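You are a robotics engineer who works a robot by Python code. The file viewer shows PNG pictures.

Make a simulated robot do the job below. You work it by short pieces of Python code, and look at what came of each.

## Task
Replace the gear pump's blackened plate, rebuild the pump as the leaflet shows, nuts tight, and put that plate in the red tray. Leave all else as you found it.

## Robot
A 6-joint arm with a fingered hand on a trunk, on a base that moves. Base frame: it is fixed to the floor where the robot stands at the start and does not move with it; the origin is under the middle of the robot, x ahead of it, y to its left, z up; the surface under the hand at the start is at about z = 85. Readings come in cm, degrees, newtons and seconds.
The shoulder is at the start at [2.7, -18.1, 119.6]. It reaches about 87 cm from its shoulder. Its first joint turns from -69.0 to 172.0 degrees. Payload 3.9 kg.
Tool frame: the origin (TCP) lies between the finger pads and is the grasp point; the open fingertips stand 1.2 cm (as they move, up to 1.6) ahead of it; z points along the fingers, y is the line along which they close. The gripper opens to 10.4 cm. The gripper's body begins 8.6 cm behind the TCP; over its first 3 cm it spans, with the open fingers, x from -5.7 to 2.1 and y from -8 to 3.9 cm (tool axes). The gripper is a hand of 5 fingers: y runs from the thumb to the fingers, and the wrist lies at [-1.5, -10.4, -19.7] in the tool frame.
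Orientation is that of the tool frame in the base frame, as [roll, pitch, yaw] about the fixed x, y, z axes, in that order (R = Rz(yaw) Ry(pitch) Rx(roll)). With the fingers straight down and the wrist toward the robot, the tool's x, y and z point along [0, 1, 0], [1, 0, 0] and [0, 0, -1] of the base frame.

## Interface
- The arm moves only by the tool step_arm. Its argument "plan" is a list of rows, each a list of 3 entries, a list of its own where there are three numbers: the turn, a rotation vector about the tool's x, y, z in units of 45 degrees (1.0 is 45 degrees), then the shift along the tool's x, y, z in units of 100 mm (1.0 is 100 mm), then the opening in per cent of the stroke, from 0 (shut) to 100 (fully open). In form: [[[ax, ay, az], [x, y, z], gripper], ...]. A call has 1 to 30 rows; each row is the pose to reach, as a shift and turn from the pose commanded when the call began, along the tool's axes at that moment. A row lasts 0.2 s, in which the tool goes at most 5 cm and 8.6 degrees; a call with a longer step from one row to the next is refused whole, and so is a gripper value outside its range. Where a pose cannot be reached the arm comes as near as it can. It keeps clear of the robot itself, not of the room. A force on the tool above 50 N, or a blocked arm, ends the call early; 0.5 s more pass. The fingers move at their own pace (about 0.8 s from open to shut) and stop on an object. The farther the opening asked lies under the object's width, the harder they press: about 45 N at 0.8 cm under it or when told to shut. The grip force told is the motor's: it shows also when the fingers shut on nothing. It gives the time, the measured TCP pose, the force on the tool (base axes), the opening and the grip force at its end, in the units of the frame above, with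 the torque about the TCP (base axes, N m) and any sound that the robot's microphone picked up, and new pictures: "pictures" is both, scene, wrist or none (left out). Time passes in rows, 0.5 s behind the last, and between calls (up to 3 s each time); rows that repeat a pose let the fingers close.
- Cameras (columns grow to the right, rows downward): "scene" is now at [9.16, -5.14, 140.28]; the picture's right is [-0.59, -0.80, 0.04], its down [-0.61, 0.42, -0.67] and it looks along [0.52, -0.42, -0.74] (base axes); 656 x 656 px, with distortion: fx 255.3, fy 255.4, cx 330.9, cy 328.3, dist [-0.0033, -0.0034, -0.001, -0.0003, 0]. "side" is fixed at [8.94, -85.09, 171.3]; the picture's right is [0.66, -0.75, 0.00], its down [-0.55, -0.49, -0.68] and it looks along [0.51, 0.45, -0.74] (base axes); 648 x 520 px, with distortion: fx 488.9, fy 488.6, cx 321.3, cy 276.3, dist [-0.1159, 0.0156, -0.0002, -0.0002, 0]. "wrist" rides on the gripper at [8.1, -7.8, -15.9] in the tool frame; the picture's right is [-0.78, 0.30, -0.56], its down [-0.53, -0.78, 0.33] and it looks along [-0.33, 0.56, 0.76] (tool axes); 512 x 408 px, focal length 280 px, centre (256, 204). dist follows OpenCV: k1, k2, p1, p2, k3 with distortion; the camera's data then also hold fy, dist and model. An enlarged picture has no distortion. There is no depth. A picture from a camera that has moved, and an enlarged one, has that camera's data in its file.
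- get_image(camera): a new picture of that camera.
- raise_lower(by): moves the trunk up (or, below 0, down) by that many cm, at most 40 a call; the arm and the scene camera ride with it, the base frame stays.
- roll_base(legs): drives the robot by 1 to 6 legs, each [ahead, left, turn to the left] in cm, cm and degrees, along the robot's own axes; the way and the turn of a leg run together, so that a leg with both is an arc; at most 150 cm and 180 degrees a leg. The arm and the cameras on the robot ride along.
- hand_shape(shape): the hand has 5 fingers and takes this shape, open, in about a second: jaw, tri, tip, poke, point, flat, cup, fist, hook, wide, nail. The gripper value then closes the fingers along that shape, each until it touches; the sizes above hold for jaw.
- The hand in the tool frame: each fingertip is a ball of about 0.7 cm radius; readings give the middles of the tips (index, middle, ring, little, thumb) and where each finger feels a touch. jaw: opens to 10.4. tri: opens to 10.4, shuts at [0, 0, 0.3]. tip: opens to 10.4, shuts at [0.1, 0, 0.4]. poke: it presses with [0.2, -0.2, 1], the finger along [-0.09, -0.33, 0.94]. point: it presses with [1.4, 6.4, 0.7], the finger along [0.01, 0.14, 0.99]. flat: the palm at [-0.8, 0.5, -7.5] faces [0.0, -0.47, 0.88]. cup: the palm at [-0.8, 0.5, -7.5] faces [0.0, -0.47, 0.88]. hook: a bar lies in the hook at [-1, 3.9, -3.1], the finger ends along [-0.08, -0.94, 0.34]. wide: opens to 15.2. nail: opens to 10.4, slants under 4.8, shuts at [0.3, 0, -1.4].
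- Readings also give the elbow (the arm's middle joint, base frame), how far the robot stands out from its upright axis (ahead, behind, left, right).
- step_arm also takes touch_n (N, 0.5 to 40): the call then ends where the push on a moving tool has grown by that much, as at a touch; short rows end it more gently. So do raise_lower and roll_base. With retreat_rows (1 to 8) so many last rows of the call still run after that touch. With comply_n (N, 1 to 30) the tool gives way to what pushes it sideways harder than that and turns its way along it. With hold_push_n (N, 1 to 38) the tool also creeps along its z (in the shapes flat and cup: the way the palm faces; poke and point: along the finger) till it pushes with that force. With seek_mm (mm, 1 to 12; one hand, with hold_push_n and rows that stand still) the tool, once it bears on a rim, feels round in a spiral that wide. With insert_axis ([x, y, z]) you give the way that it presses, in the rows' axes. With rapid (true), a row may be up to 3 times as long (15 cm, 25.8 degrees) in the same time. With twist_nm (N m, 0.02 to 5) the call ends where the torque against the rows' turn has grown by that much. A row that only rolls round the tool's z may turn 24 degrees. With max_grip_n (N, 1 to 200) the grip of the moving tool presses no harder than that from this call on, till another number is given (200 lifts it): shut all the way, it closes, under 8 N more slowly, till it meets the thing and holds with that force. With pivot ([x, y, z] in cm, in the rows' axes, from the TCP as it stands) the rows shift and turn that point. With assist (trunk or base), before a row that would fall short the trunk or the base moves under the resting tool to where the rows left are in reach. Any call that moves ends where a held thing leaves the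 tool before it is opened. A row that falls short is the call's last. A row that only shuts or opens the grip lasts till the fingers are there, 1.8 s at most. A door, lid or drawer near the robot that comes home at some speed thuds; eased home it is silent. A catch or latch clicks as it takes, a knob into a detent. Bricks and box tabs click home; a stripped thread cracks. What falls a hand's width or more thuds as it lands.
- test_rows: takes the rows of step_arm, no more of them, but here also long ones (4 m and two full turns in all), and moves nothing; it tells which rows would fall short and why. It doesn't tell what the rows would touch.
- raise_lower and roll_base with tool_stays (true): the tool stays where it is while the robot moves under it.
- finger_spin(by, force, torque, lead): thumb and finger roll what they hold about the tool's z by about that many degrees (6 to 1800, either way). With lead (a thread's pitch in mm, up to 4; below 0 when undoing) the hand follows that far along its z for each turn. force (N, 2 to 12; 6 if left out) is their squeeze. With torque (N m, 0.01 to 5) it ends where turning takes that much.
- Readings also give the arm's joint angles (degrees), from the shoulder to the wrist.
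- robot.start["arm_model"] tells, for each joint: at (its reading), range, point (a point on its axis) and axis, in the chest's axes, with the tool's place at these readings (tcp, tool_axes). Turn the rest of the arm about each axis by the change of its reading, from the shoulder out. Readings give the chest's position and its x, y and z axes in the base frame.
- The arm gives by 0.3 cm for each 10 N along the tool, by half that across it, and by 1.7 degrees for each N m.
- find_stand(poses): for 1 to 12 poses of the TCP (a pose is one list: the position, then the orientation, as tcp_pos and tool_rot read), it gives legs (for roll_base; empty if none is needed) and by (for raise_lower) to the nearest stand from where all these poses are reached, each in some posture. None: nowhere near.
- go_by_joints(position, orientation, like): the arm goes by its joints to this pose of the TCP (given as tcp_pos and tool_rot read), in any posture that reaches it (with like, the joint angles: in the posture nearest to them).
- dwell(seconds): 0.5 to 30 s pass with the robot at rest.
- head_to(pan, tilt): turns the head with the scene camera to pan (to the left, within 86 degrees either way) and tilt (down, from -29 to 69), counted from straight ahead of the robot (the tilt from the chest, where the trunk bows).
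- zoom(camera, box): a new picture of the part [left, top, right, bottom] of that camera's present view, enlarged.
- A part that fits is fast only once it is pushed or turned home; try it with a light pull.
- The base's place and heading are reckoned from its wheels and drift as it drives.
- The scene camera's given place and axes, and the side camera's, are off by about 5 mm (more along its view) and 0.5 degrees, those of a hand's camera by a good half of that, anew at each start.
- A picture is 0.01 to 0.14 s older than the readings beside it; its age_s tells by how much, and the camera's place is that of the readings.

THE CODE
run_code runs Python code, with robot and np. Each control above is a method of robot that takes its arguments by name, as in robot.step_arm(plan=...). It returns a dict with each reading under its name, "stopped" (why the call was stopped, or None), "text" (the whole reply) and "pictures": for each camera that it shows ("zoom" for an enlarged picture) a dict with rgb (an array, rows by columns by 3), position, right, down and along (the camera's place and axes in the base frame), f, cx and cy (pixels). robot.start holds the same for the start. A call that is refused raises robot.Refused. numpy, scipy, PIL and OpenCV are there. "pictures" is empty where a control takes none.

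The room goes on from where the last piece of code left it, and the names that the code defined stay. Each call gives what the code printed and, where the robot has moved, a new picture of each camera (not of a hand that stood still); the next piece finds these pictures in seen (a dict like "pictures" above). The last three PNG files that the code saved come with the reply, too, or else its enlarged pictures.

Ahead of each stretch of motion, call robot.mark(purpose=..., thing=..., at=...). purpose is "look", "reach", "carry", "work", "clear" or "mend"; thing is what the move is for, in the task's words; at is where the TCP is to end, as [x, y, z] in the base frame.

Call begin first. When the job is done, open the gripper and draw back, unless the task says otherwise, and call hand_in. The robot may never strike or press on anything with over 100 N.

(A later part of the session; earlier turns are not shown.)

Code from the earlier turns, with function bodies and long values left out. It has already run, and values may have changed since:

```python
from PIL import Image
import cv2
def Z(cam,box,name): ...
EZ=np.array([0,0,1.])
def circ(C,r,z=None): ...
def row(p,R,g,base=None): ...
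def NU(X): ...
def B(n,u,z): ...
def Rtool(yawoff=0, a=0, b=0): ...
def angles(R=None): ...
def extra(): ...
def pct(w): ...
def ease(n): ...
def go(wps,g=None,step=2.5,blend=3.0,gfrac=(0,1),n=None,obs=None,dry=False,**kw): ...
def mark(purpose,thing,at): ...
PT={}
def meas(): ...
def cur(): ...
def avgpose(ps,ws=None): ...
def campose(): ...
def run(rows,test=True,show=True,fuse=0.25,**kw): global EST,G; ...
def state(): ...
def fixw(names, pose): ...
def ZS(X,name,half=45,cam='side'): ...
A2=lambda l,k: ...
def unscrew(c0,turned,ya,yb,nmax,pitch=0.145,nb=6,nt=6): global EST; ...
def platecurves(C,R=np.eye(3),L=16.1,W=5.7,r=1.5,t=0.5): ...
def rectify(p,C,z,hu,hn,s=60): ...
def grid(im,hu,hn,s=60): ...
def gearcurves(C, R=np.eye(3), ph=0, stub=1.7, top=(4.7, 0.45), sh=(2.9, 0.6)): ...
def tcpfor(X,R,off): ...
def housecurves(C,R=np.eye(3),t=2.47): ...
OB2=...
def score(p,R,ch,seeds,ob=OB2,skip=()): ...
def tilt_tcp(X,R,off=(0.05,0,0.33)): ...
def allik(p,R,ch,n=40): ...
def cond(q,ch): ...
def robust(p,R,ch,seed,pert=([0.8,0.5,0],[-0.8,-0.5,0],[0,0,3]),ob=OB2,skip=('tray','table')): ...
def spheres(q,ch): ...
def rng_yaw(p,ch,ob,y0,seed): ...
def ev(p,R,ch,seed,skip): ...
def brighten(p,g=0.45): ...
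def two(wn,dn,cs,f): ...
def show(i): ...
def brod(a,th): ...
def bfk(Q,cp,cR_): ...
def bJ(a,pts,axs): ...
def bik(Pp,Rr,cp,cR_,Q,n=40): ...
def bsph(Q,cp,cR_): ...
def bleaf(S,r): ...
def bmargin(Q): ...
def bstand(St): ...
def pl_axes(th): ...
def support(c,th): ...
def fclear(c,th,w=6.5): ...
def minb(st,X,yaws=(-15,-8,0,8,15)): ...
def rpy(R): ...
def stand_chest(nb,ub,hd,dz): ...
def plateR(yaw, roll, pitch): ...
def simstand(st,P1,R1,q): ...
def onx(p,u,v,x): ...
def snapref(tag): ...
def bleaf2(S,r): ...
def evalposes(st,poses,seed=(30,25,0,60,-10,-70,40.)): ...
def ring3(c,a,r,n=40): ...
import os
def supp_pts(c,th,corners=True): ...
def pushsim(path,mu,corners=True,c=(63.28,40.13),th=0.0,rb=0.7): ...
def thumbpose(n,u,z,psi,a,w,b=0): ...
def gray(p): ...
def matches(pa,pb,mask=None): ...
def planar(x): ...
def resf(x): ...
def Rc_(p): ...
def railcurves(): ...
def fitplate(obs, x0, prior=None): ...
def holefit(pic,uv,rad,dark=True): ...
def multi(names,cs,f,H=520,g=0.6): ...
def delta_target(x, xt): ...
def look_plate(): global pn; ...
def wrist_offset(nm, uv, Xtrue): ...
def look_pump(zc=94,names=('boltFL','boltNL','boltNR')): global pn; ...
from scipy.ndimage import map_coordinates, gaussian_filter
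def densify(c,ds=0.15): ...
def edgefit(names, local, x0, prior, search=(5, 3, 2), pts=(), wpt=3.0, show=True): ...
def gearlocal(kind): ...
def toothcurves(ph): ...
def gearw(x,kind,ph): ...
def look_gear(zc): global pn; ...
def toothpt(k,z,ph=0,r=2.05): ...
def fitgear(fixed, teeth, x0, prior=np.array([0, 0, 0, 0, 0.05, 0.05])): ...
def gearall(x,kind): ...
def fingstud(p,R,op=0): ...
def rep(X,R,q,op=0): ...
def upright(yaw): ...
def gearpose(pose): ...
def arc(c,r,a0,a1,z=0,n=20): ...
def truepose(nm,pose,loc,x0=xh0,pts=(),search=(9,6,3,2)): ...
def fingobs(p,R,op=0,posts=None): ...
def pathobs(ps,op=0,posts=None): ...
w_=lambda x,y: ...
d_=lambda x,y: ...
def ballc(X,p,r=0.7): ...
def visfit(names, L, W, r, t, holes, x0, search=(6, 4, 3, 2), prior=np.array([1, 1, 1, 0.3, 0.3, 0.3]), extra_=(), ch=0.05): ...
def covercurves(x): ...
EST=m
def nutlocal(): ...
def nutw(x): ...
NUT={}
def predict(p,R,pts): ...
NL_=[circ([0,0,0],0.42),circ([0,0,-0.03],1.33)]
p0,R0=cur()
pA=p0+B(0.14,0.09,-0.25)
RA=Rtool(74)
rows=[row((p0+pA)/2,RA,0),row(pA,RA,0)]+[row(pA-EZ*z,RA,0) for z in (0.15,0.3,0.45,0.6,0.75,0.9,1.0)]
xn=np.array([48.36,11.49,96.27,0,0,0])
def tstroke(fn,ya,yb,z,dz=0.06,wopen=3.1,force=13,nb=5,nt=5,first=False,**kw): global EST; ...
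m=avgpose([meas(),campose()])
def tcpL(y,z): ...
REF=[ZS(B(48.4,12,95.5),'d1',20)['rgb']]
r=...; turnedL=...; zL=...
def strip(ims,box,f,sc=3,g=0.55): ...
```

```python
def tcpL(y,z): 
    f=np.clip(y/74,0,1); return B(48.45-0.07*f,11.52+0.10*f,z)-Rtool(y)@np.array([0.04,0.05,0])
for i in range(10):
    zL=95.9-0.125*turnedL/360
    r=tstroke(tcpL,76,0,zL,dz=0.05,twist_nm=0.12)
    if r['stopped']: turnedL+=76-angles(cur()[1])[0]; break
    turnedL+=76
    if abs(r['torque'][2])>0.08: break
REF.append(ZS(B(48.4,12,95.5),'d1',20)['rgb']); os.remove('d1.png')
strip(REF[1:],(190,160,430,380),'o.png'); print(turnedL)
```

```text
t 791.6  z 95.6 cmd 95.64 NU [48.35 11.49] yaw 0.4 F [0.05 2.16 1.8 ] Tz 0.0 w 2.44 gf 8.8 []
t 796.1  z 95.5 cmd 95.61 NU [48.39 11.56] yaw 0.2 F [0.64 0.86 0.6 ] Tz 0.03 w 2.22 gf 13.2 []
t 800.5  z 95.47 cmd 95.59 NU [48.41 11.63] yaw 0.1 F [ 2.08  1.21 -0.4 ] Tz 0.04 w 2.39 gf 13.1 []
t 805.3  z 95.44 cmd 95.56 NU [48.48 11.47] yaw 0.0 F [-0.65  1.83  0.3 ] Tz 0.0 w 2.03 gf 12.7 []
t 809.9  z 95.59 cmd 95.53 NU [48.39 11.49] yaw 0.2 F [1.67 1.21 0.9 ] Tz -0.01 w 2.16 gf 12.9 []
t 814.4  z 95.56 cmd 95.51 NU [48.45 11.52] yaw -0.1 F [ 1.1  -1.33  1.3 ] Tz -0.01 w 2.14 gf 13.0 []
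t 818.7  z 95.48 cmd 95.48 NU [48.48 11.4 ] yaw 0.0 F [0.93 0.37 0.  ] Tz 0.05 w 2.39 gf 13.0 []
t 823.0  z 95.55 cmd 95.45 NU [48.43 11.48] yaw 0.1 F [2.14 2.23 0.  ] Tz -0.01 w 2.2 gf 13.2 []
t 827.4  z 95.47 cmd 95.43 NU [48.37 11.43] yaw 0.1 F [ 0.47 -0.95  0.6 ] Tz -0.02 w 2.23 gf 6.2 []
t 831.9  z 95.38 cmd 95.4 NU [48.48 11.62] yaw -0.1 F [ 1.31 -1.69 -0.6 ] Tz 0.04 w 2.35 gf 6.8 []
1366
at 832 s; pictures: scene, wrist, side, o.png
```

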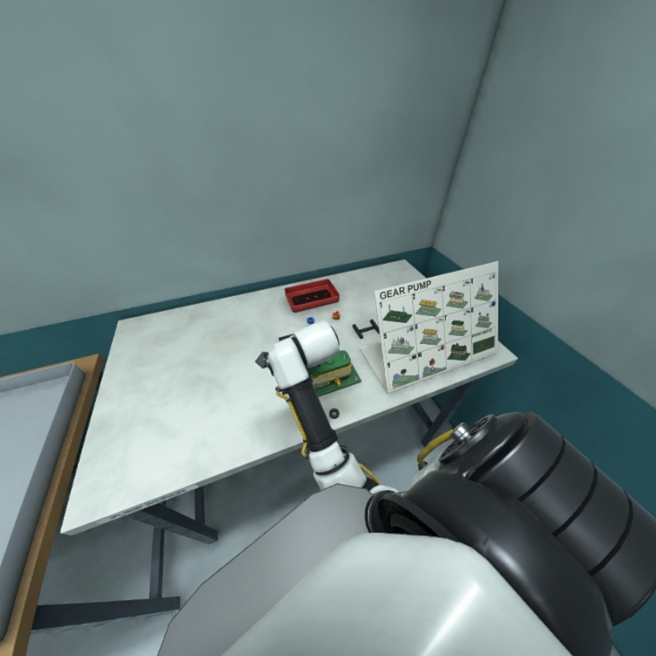

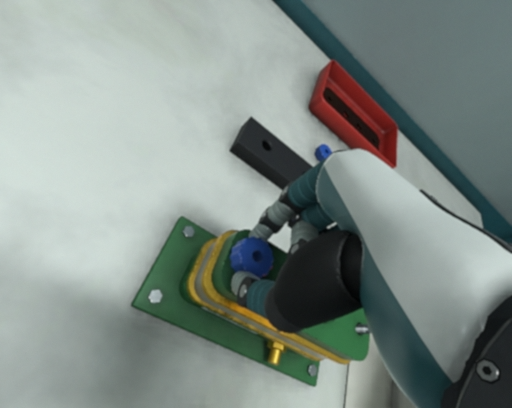

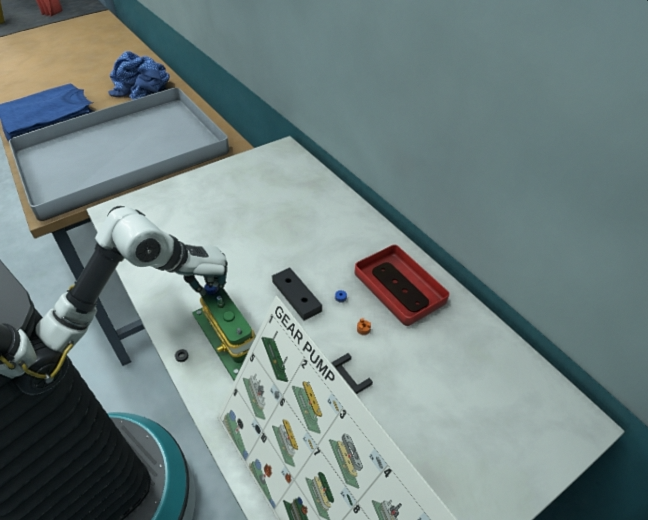

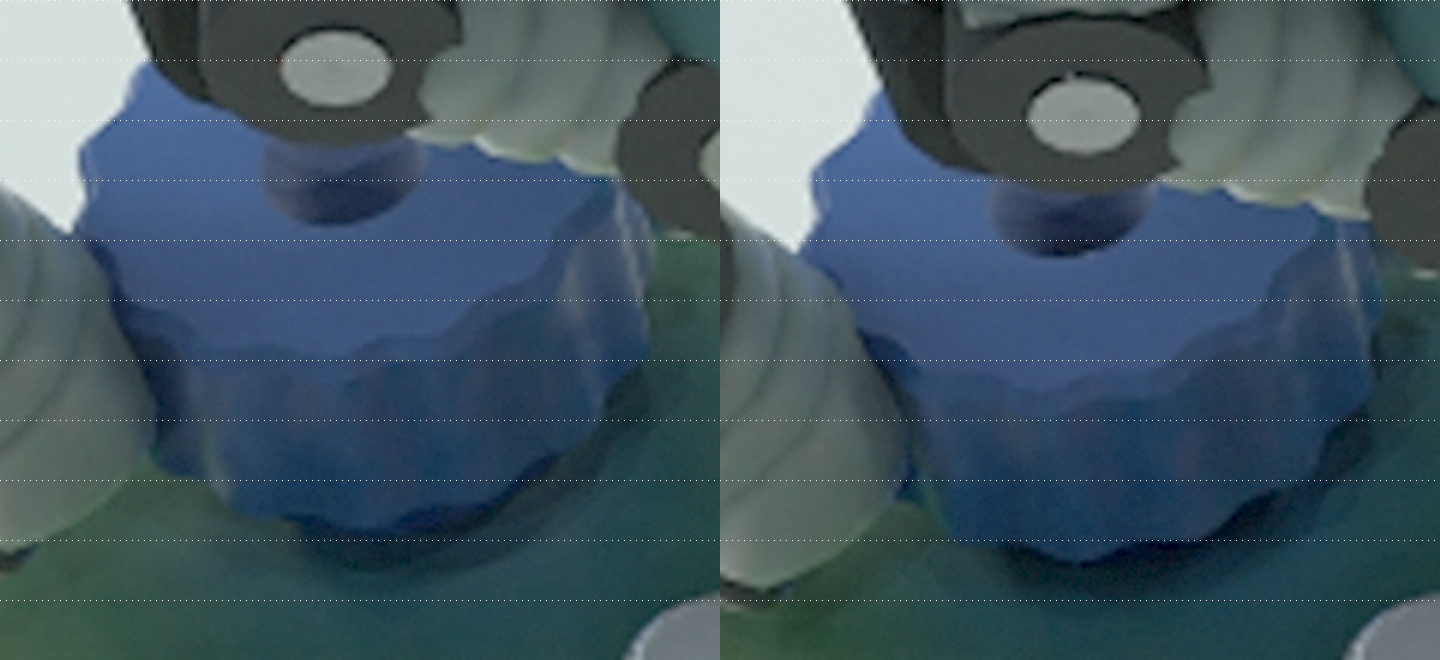

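```python
zL=95.42
def regrip(fn,ya,z,force,wopen=3.1,nb=5):
    global EST
    p0,R0=cur(); y0=angles(R0)[0]; e0=p0-fn(y0,z); rows=[row(p0,R0,pct(wopen))]
    for t in ease(nb): y=y0+(ya-y0)*t; rows.append(row(fn(y,z)+e0*(1-t),Rtool(y),pct(wopen)))
    rows.append(row(fn(ya,z),Rtool(ya),0)); r=run(rows,show=False,fuse=0.15,max_grip_n=force); state(); return r
def turnto(fn,yb,z,stepdeg=5,**kw):
    p0,R0=cur(); y0=angles(R0)[0]; e0=p0-fn(y0,z); n=max(2,int(np.ceil(abs(yb-y0)/stepdeg)))
    rows=[row(fn(y0+(yb-y0)*t,z)+e0*(1-t),Rtool(y0+(yb-y0)*t),0) for t in np.arange(1,n+1)/n]
    r=run(rows,show=False,fuse=0.15,**kw); state(); print('   yaw',angles(avgpose([meas(),campose()])[1]),[l for l in r['text'].split('\n') if 'sound' in l or 'heard' in l or 'touch' in l]); return r
regrip(tcpL,60,zL,28)
a=Z('wrist',[215,220,290,280],'w1')['rgb']
r=turnto(tcpL,0,zL,5,twist_nm=0.12)
b=Z('wrist',[215,220,290,280],'w1')['rgb']; os.remove('w1.png')
REF.append(ZS(B(48.4,12,95.5),'d1',20)['rgb']); os.remove('d1.png')
strip(REF[2:],(190,160,430,380),'o.png'); strip([a,b],(0,0,512,408),'o2.png',1)
```

```text
t 834.8 stop: None | F(NUz) [-1.22 -0.71  0.6 ] T [ 0.03  0.01 -0.07] w 2.62 gf 25.4 q [11.4, 21.9, 0.0, 119.8, 45.9, -94.9, -24.5]
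t 837.6 stop: None | F(NUz) [-0.01 -7.86  0.1 ] T [0.01 0.05 0.04] w 2.14 gf 27.5 q [9.3, -6.9, 0.0, 121.0, -14.5, -92.9, 7.9]
   yaw [ 0.37 -0.47 -0.22] ['touch: [[-0.15, 1.41, 0.33], -, -, -, [-0.02, -1.3, 0.2]]']
at 838 s; pictures: scene, wrist, side, o.png, o2.png
```

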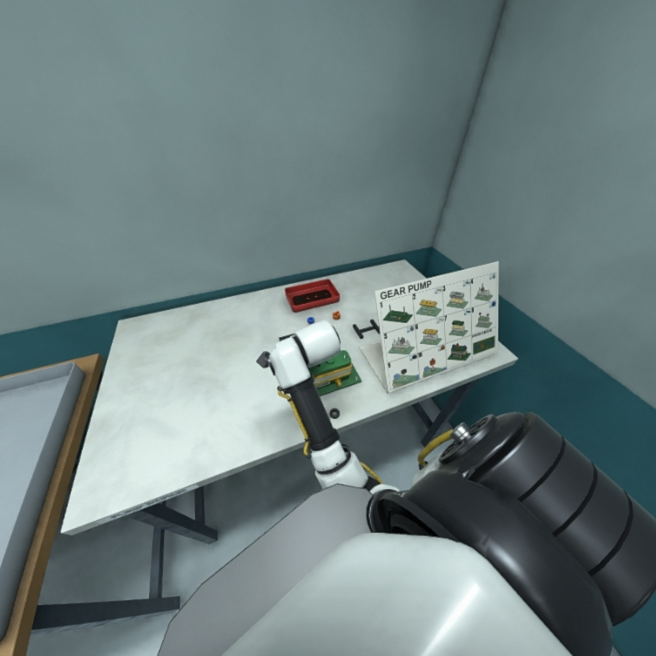

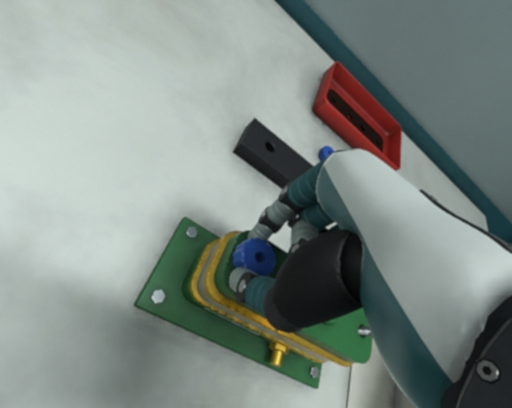

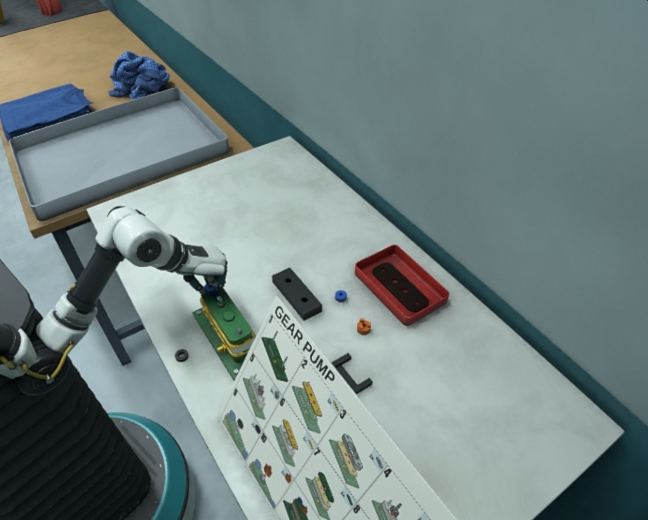

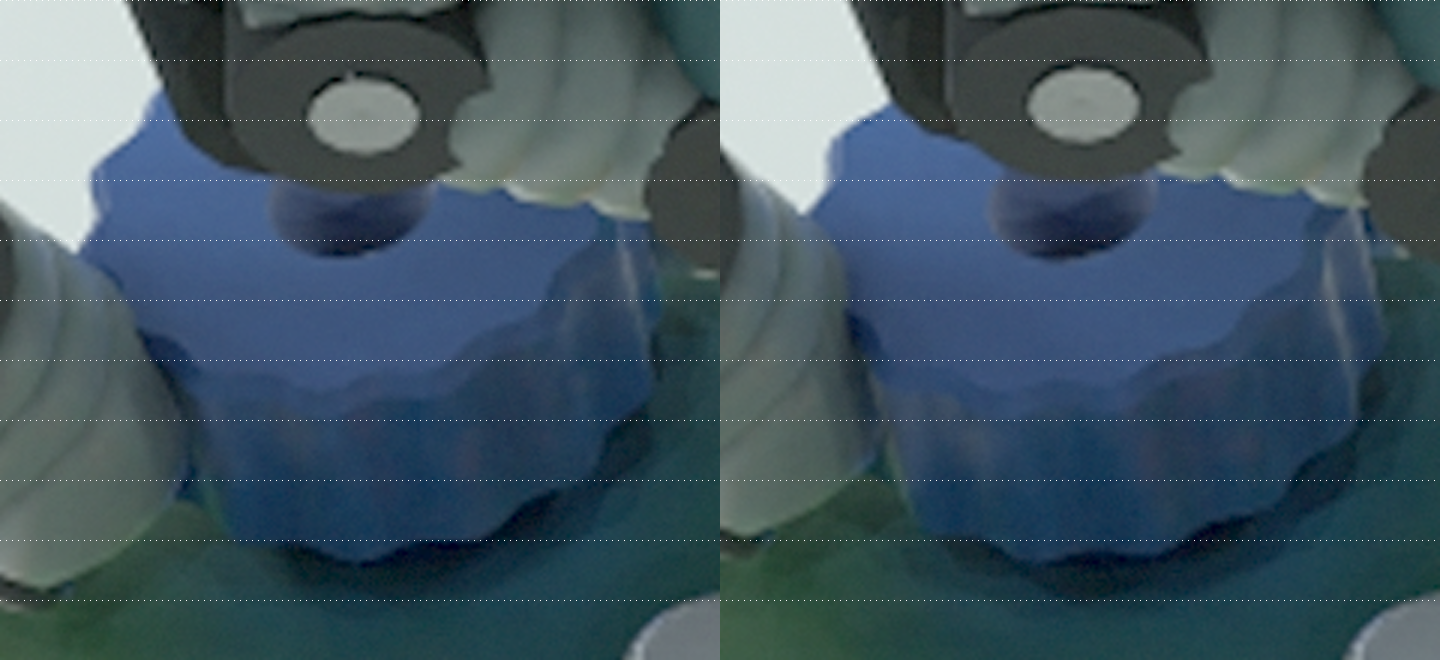

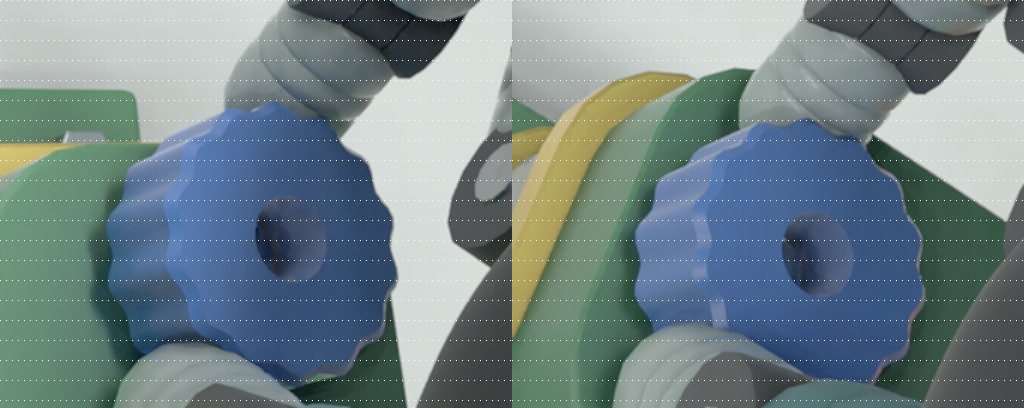

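```python
def tcpL(y,z): 
    f=np.clip(y/74,0,1); return B(48.44-0.06*f,11.62+0.02*f,z)-Rtool(y)@np.array([0.04,0.05,0])
def nutdiff(a,b,box=(280,290,410,360)):
    f=lambda im: gaussian_filter(np.sqrt(im[box[1]:box[3],box[0]:box[2]].astype(float)),(1,1,0))
    x,y=f(a),f(b); x-=x.mean((0,1)); y-=y.mean((0,1)); return round(float(np.sqrt(((x-y)**2).mean())),3)
print([nutdiff(REF[i],REF[i+1]) for i in range(len(REF)-1)], nutdiff(REF[-1],ZS(B(48.4,12,95.5),'d1',20)['rgb']))
turnedL+=60
for i in range(4):
    r=tstroke(tcpL,76,0,95.42,dz=0.03,force=18,nt=8,twist_nm=0.1); turnedL+=76
    REF.append(ZS(B(48.4,12,95.5),'d1',20)['rgb']); d=nutdiff(REF[-2],REF[-1]); print('diff',d)
    if r['stopped'] or abs(r['torque'][2])>0.08 or d<0.15: break
os.remove('d1.png'); strip(REF[-3:],(210,160,420,380),'o.png'); print(turnedL); extra()
```

```text
[0.567, 0.821, 0.542] 0.089
t 842.9  z 95.37 cmd 95.39 NU [48.41 11.69] yaw -0.4 F [1.03 0.76 1.5 ] Tz -0.02 w 1.78 gf 17.9 []
diff 0.376
t 847.9  z 95.31 cmd 95.39 NU [48.46 11.64] yaw 0.3 F [0.97 0.16 0.5 ] Tz 0.16 w 1.82 gf 18.3 []
diff 0.368
1578
shape: tip | fingertips: [[0.23, 1.74, 0.29], [-0.86, -0.41, -5.83], [-2.47, -0.35, -6.64], [-3.69, -0.5, -7.13], [0.1, -1.78, 0.35]] | touch: [[0.15, 1.32, 0.35], -, -, -, [0.14, -1.34, 0.35]] | joints allow a turn about the tool's z of: [0.0, -100.0]
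at 848 s; pictures: scene, wrist, side, o.png
```

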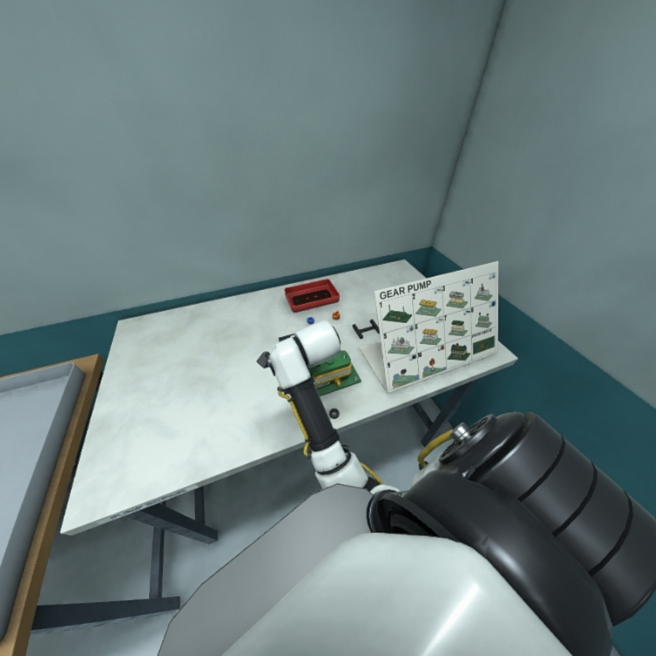

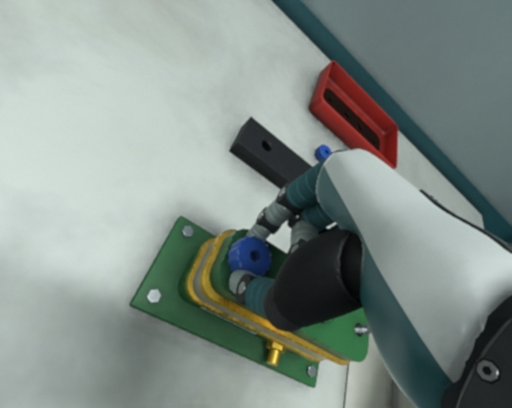

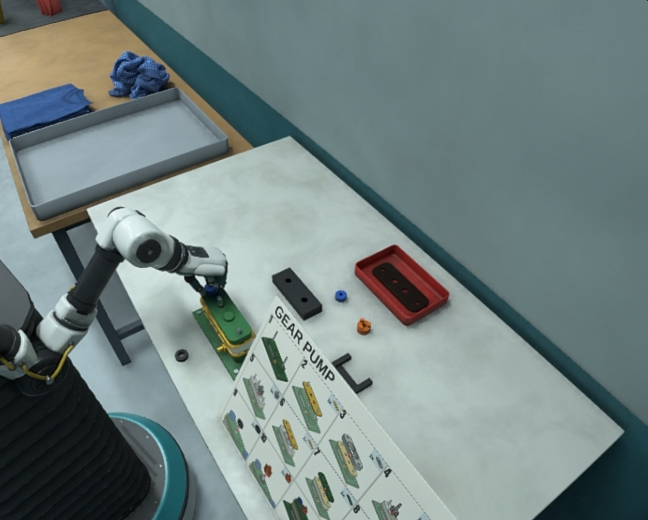

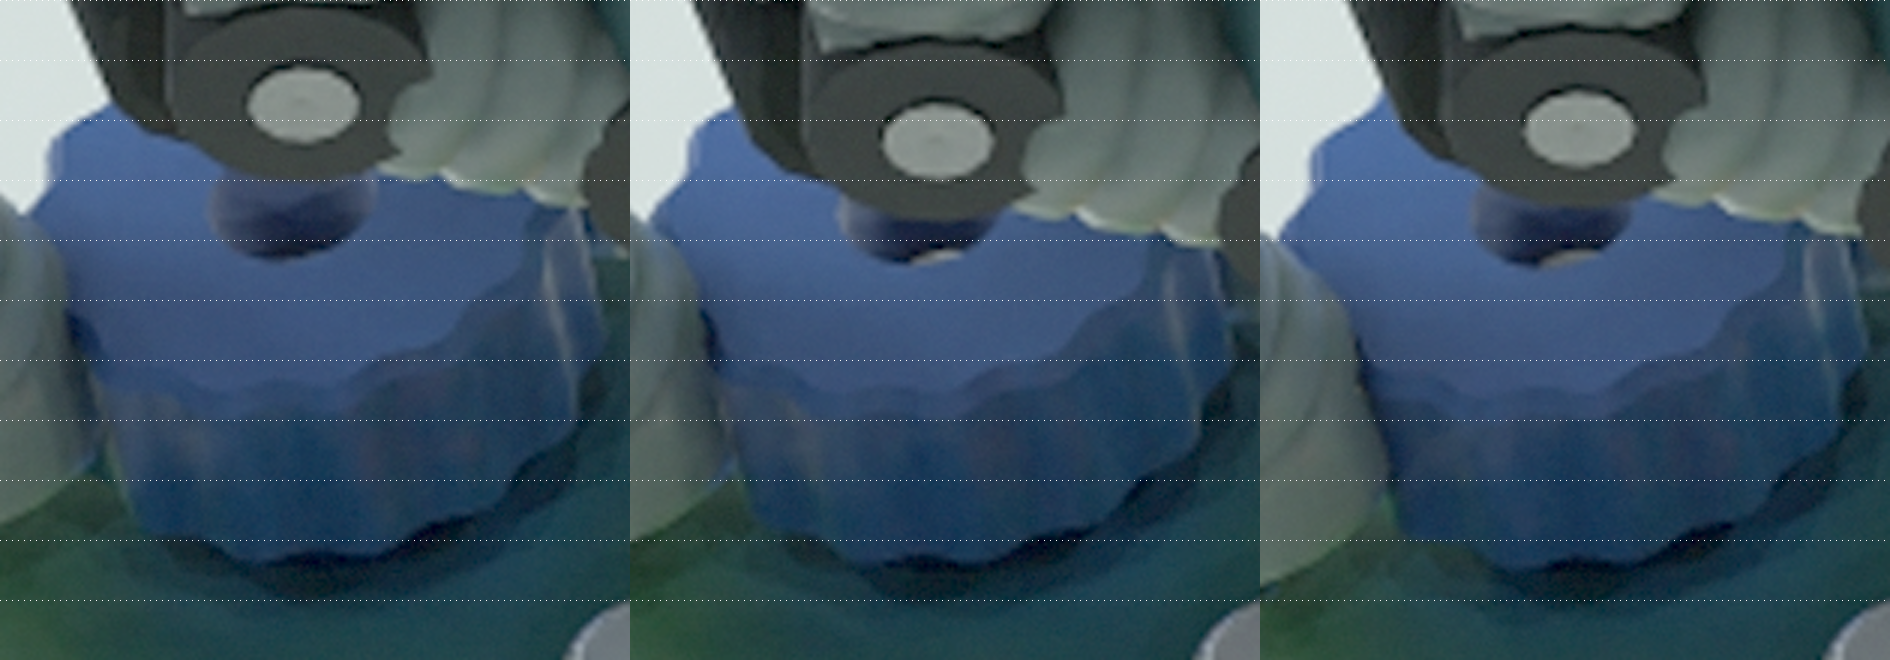

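```python
regrip(tcpL,45,95.40,35,nb=4)
a=Z('wrist',[215,220,290,280],'w1')['rgb']; a2=ZS(B(48.4,12,95.5),'d1',20)['rgb']
r=turnto(tcpL,5,95.40,2.5,twist_nm=0.35)
b=Z('wrist',[215,220,290,280],'w1')['rgb']; os.remove('w1.png')
REF.append(ZS(B(48.4,12,95.5),'d1',20)['rgb']); os.remove('d1.png')
strip([REF[-2],a2,REF[-1]],(210,160,420,380),'o.png'); strip([a,b],(0,0,512,408),'o2.png',1); extra()
```

```text
t 851.1 stop: None | F(NUz) [-0.1   1.58 -0.5 ] T [0.01 0.02 0.03] w 2.32 gf 35.3 q [9.1, 17.0, 0.0, 123.0, 32.8, -94.1, -14.0]
t 855.6 stop: None | F(NUz) [-1.65 -1.53 -0.7 ] T [-0.01 -0.01  0.32] w 2.02 gf 34.8 q [8.9, -4.2, 0.0, 122.2, -9.0, -93.7, 4.8]
   yaw [ 5.69 -0.26 -0.24] ['touch: [[0.04, 1.54, 0.29], -, -, -, [0.05, -1.08, 0.15]]']
shape: tip | fingertips: [[0.08, 1.82, 0.34], [-0.84, -0.24, -5.81], [-2.5, -0.4, -6.53], [-3.69, -0.58, -7.18], [-0.08, -1.58, 0.22]] | touch: [[0.04, 1.54, 0.29], -, -, -, [0.05, -1.08, 0.15]] | joints allow a turn about the tool's z of: [10.0, -100.0]
at 856 s; pictures: scene, wrist, side, o.png, o2.png
```

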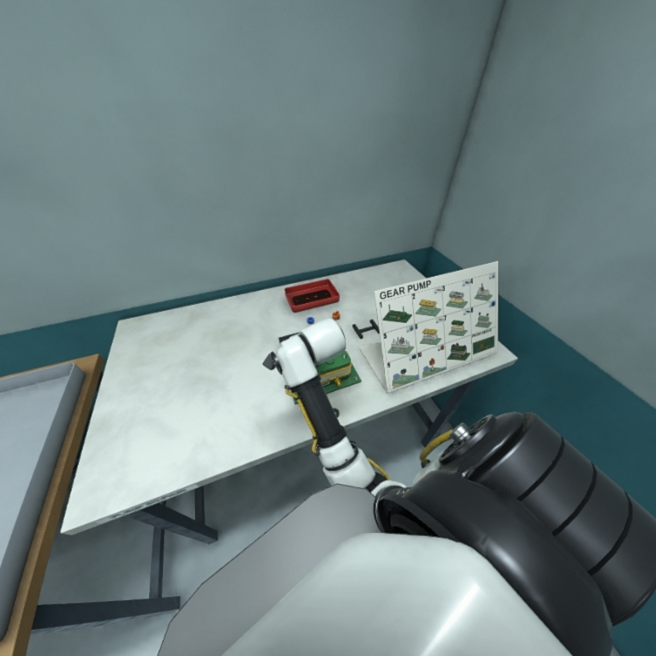

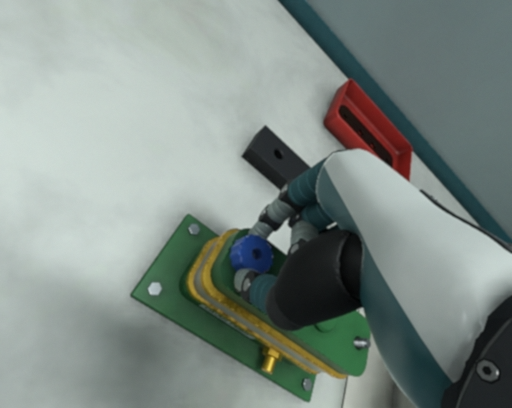

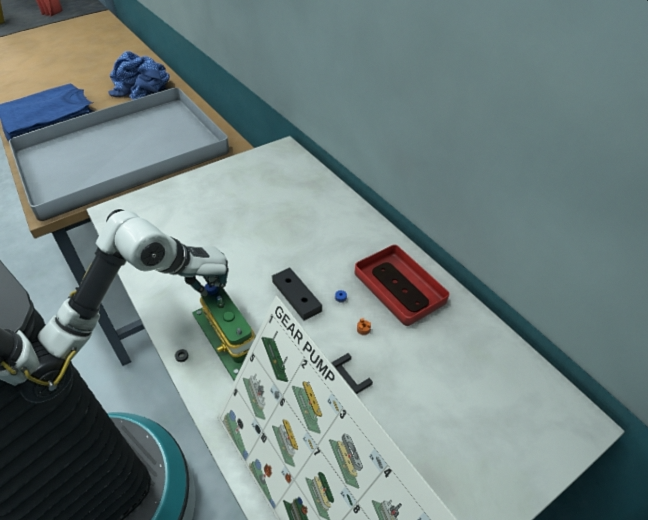

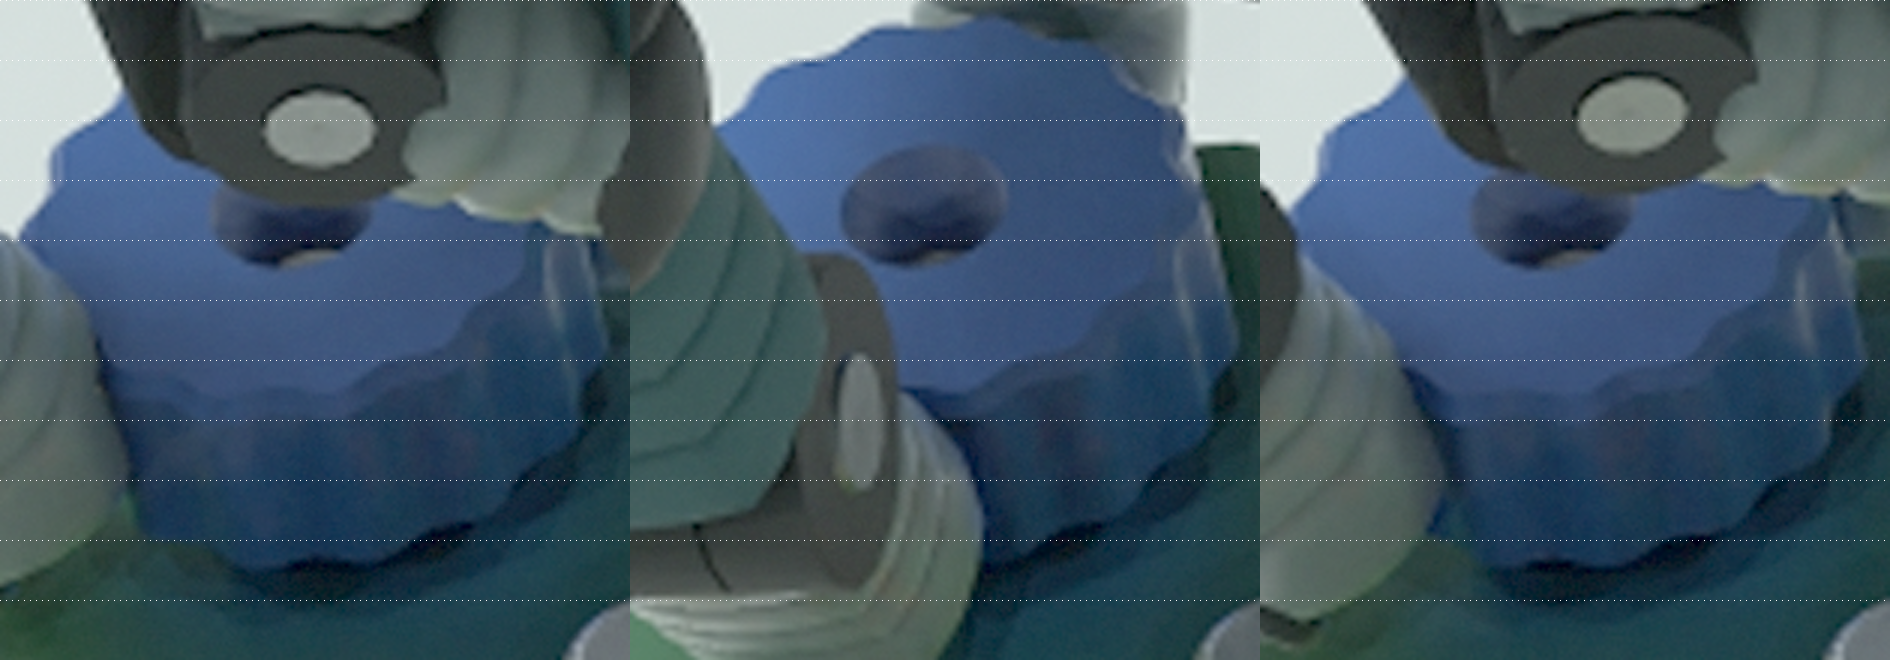

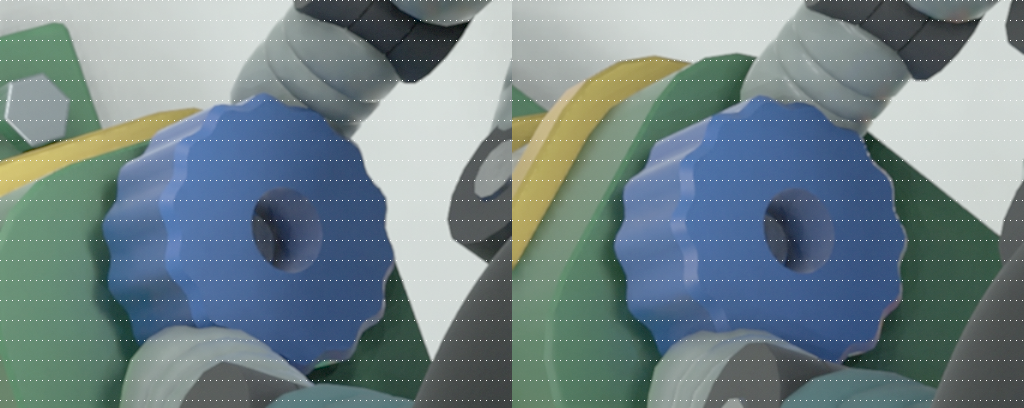

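```python
Z('scene',[370,255,505,395],'s1'); Z('scene',[465,270,505,310],'s2'); Z('scene',[465,298,505,338],'s3')
a=np.array(Image.open('s2.png')); b=np.array(Image.open('s3.png')); Image.fromarray(np.hstack([a,b])).save('o.png'); os.remove('s2.png'); os.remove('s3.png')
```

```text
at 856 s; pictures: s1.png, o.png
```

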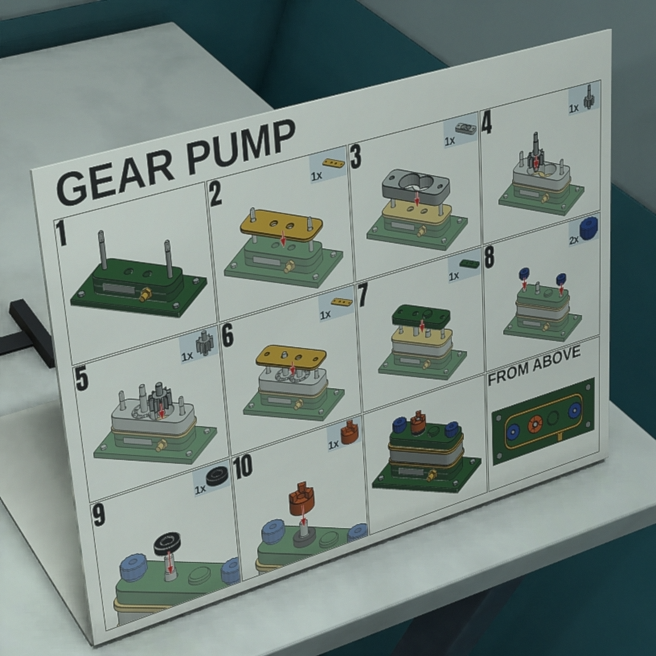

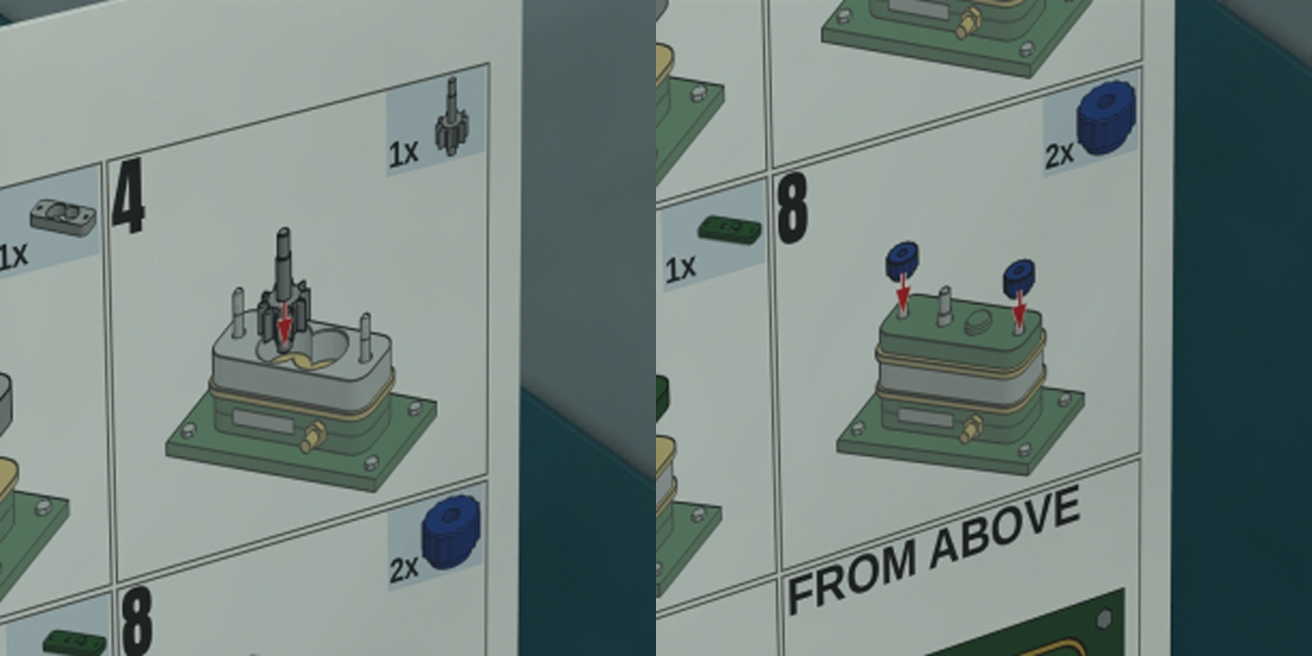

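```python
r=turnto(tcpL,-2,95.40,1.5,twist_nm=0.14,max_grip_n=45)
REF.append(ZS(B(48.4,12,95.5),'d1',20)['rgb']); os.remove('d1.png'); print(nutdiff(REF[-2],REF[-1]))
strip(REF[-2:],(210,160,420,380),'o.png'); extra()
```

```text
t 856.8 stop: None | F(NUz) [-8.09 -2.82  0.1 ] T [ 0.03 -0.02  0.4 ] w 2.31 gf 45.6 q [9.1, -7.5, 0.0, 120.8, -16.1, -92.8, 8.5]
   yaw [-1.13 -0.03 -0.2 ] ['touch: [[-0.01, 1.68, 0.38], -, -, -, [-0.04, -1.01, 0.15]]']
0.513
shape: tip | fingertips: [[0.15, 2.01, 0.35], [-0.84, -0.24, -5.81], [-2.5, -0.4, -6.53], [-3.69, -0.58, -7.18], [-0.03, -1.35, 0.23]] | touch: [[-0.01, 1.68, 0.38], -, -, -, [-0.04, -1.01, 0.15]] | joints allow a turn about the tool's z of: [0.0, -100.0]
at 857 s; pictures: scene, wrist, side, o.png
```

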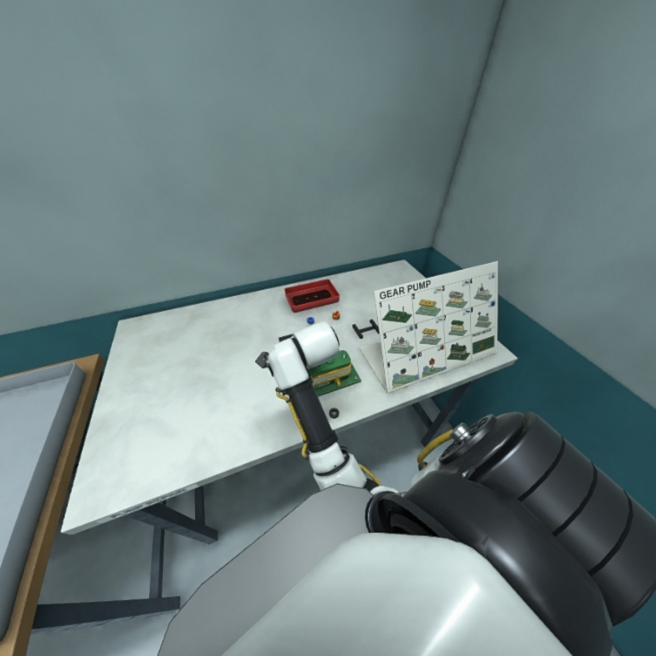

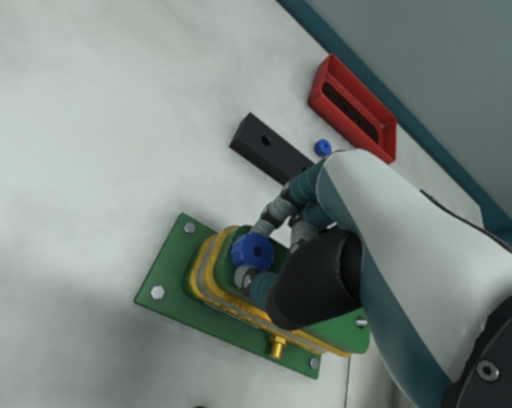

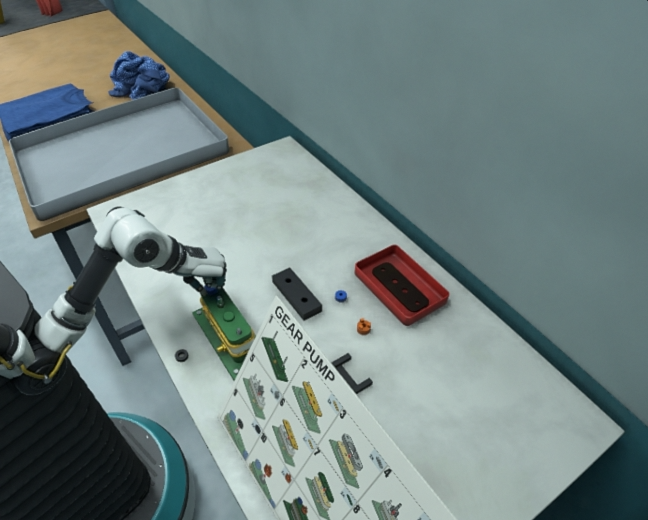

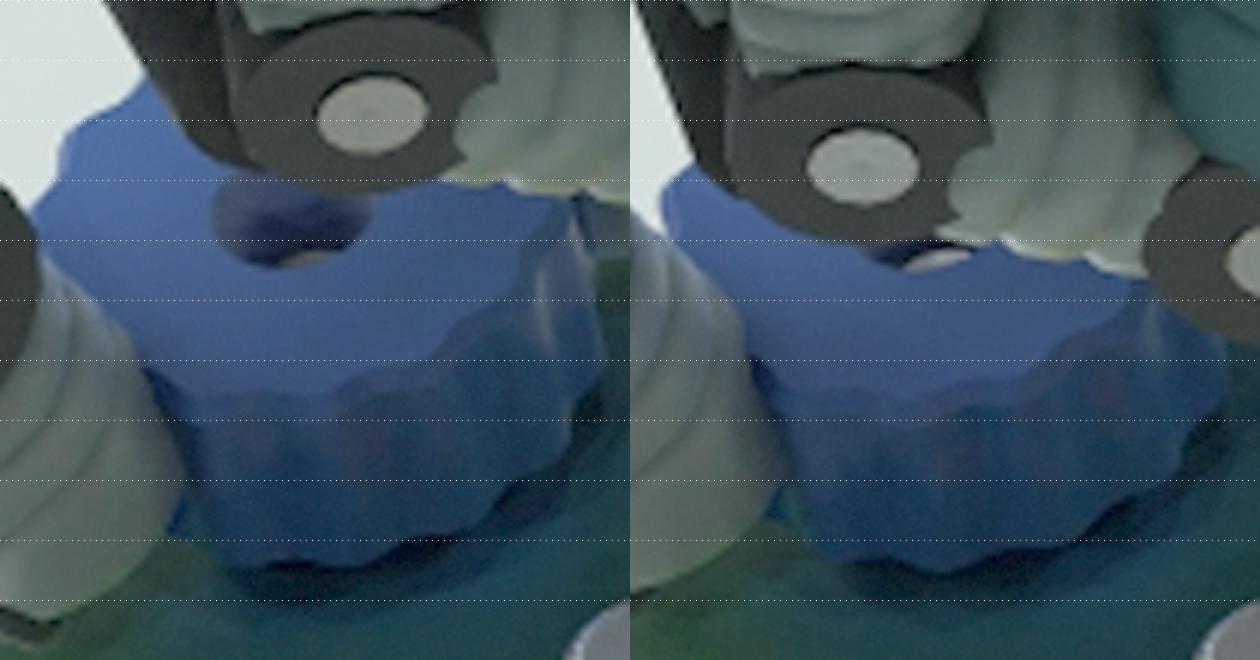

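```python
p0,R0=cur(); p0=tcpL(-1,95.4); mark('clear','left nut',p0+EZ*3); R1=Rtool(2)
run([row(p0,Rtool(-1),pct(3.3)),row(p0+EZ*0.3,Rtool(0),pct(3.6)),row(p0+EZ*1.4,R1,pct(3.6))],max_grip_n=20); extra()
RN=Rtool(0); gN=B(74.52,22.03,86.45)
wps=[(p0+EZ*3.2+B(0.8,0,0),Rtool(4)),(B(57,14,98.5),Rtool(4)),(B(72,21.2,94),RN),(gN+EZ*2.6,RN)]
ps=go(wps,dry=True,obs=OB2,blend=2.5,n=20); pathobs(ps,0.3,{'shaft':(48.4,15.98,96.67,0.45),'nut':(48.36,11.49,95.8,1.4)})
mark('reach','right nut',gN)
go(wps,obs=OB2,blend=2.5,n=20,g=pct(3.7))
Z('wrist',[170,195,310,307],'w1'); m=avgpose([meas(),campose()]); fixw(['w1'],m)
xw=edgefit(['w1'],NL_,np.r_[NUT['R'][:2],86.7,0,0,0],np.array([1,1,300,50,50,50]),search=(14,8,4,2))
multi(['w1'],nutw(xw),'o.png',H=600); print(NU(m[0]),NU(B(*xw[:3])-m[0]))
ZS(B(48.4,17.8,92),'d2',40)
```

```text
t 858.9 stop: None | F(NUz) [0.78 0.21 0.7 ] T [ 0.03  0.02 -0.05] w 3.61 gf 0.1 q [10.7, -6.4, 0.0, 122.5, -13.6, -95.6, 6.1]
   meas avg [48.41 11.68 96.75] [2.01 0.01 0.09] EST [48.39 11.66 96.79] [2.   0.   0.02]
shape: tip | fingertips: [[-0.04, 2.47, 0.42], [-0.92, -0.4, -4.77], [-2.5, -0.7, -5.47], [-3.61, -0.78, -6.28], [-0.04, -2.57, 0.3]] | joints allow a turn about the tool's z of: [0.0, -100.0]
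check: margin 16.7 max dq 7.3 {'leaf': (9.4, 'wrist'), 'stud': (6.9, 'palm'), 'gear': (1.7, 'palm'), 'table': (7.8, 'palm'), 'tray': (5.0, 'palm'), 'col': (-6.0, 'elbow')} q end [ 51.  14.   0.  38.   6. -52.   5.]
every row is in reach
{'shaft': (np.float64(2.64), 4), 'nut': (np.float64(0.55), 0)}
check: margin 16.7 max dq 7.3 {'leaf': (9.4, 'wrist'), 'stud': (6.9, 'palm'), 'gear': (1.7, 'palm'), 'table': (7.8, 'palm'), 'tray': (5.0, 'palm'), 'col': (-6.0, 'elbow')} q end [ 51.  14.   0.  38.   6. -52.   5.]
t 863.9 stop: None | F(NUz) [0.34 0.12 0.  ] T [ 0.    0.   -0.01] w 3.63 gf 0.2 q [49.4, 14.2, 0.0, 42.0, 6.0, -54.8, 5.2]
   meas avg [74.52 21.93 89.09] [ 0.06  0.09 -0.25] EST [74.52 22.01 89.06] [ 0.02  0.02 -0.06]
edgefit [74.44 22.08 86.7  -0.    0.   -0.  ] inliers 40 of 57
[74.52 21.93 89.09] [-0.08  0.14 -2.39]
at 864 s; pictures: scene, wrist, side, o.png, d2.png
```

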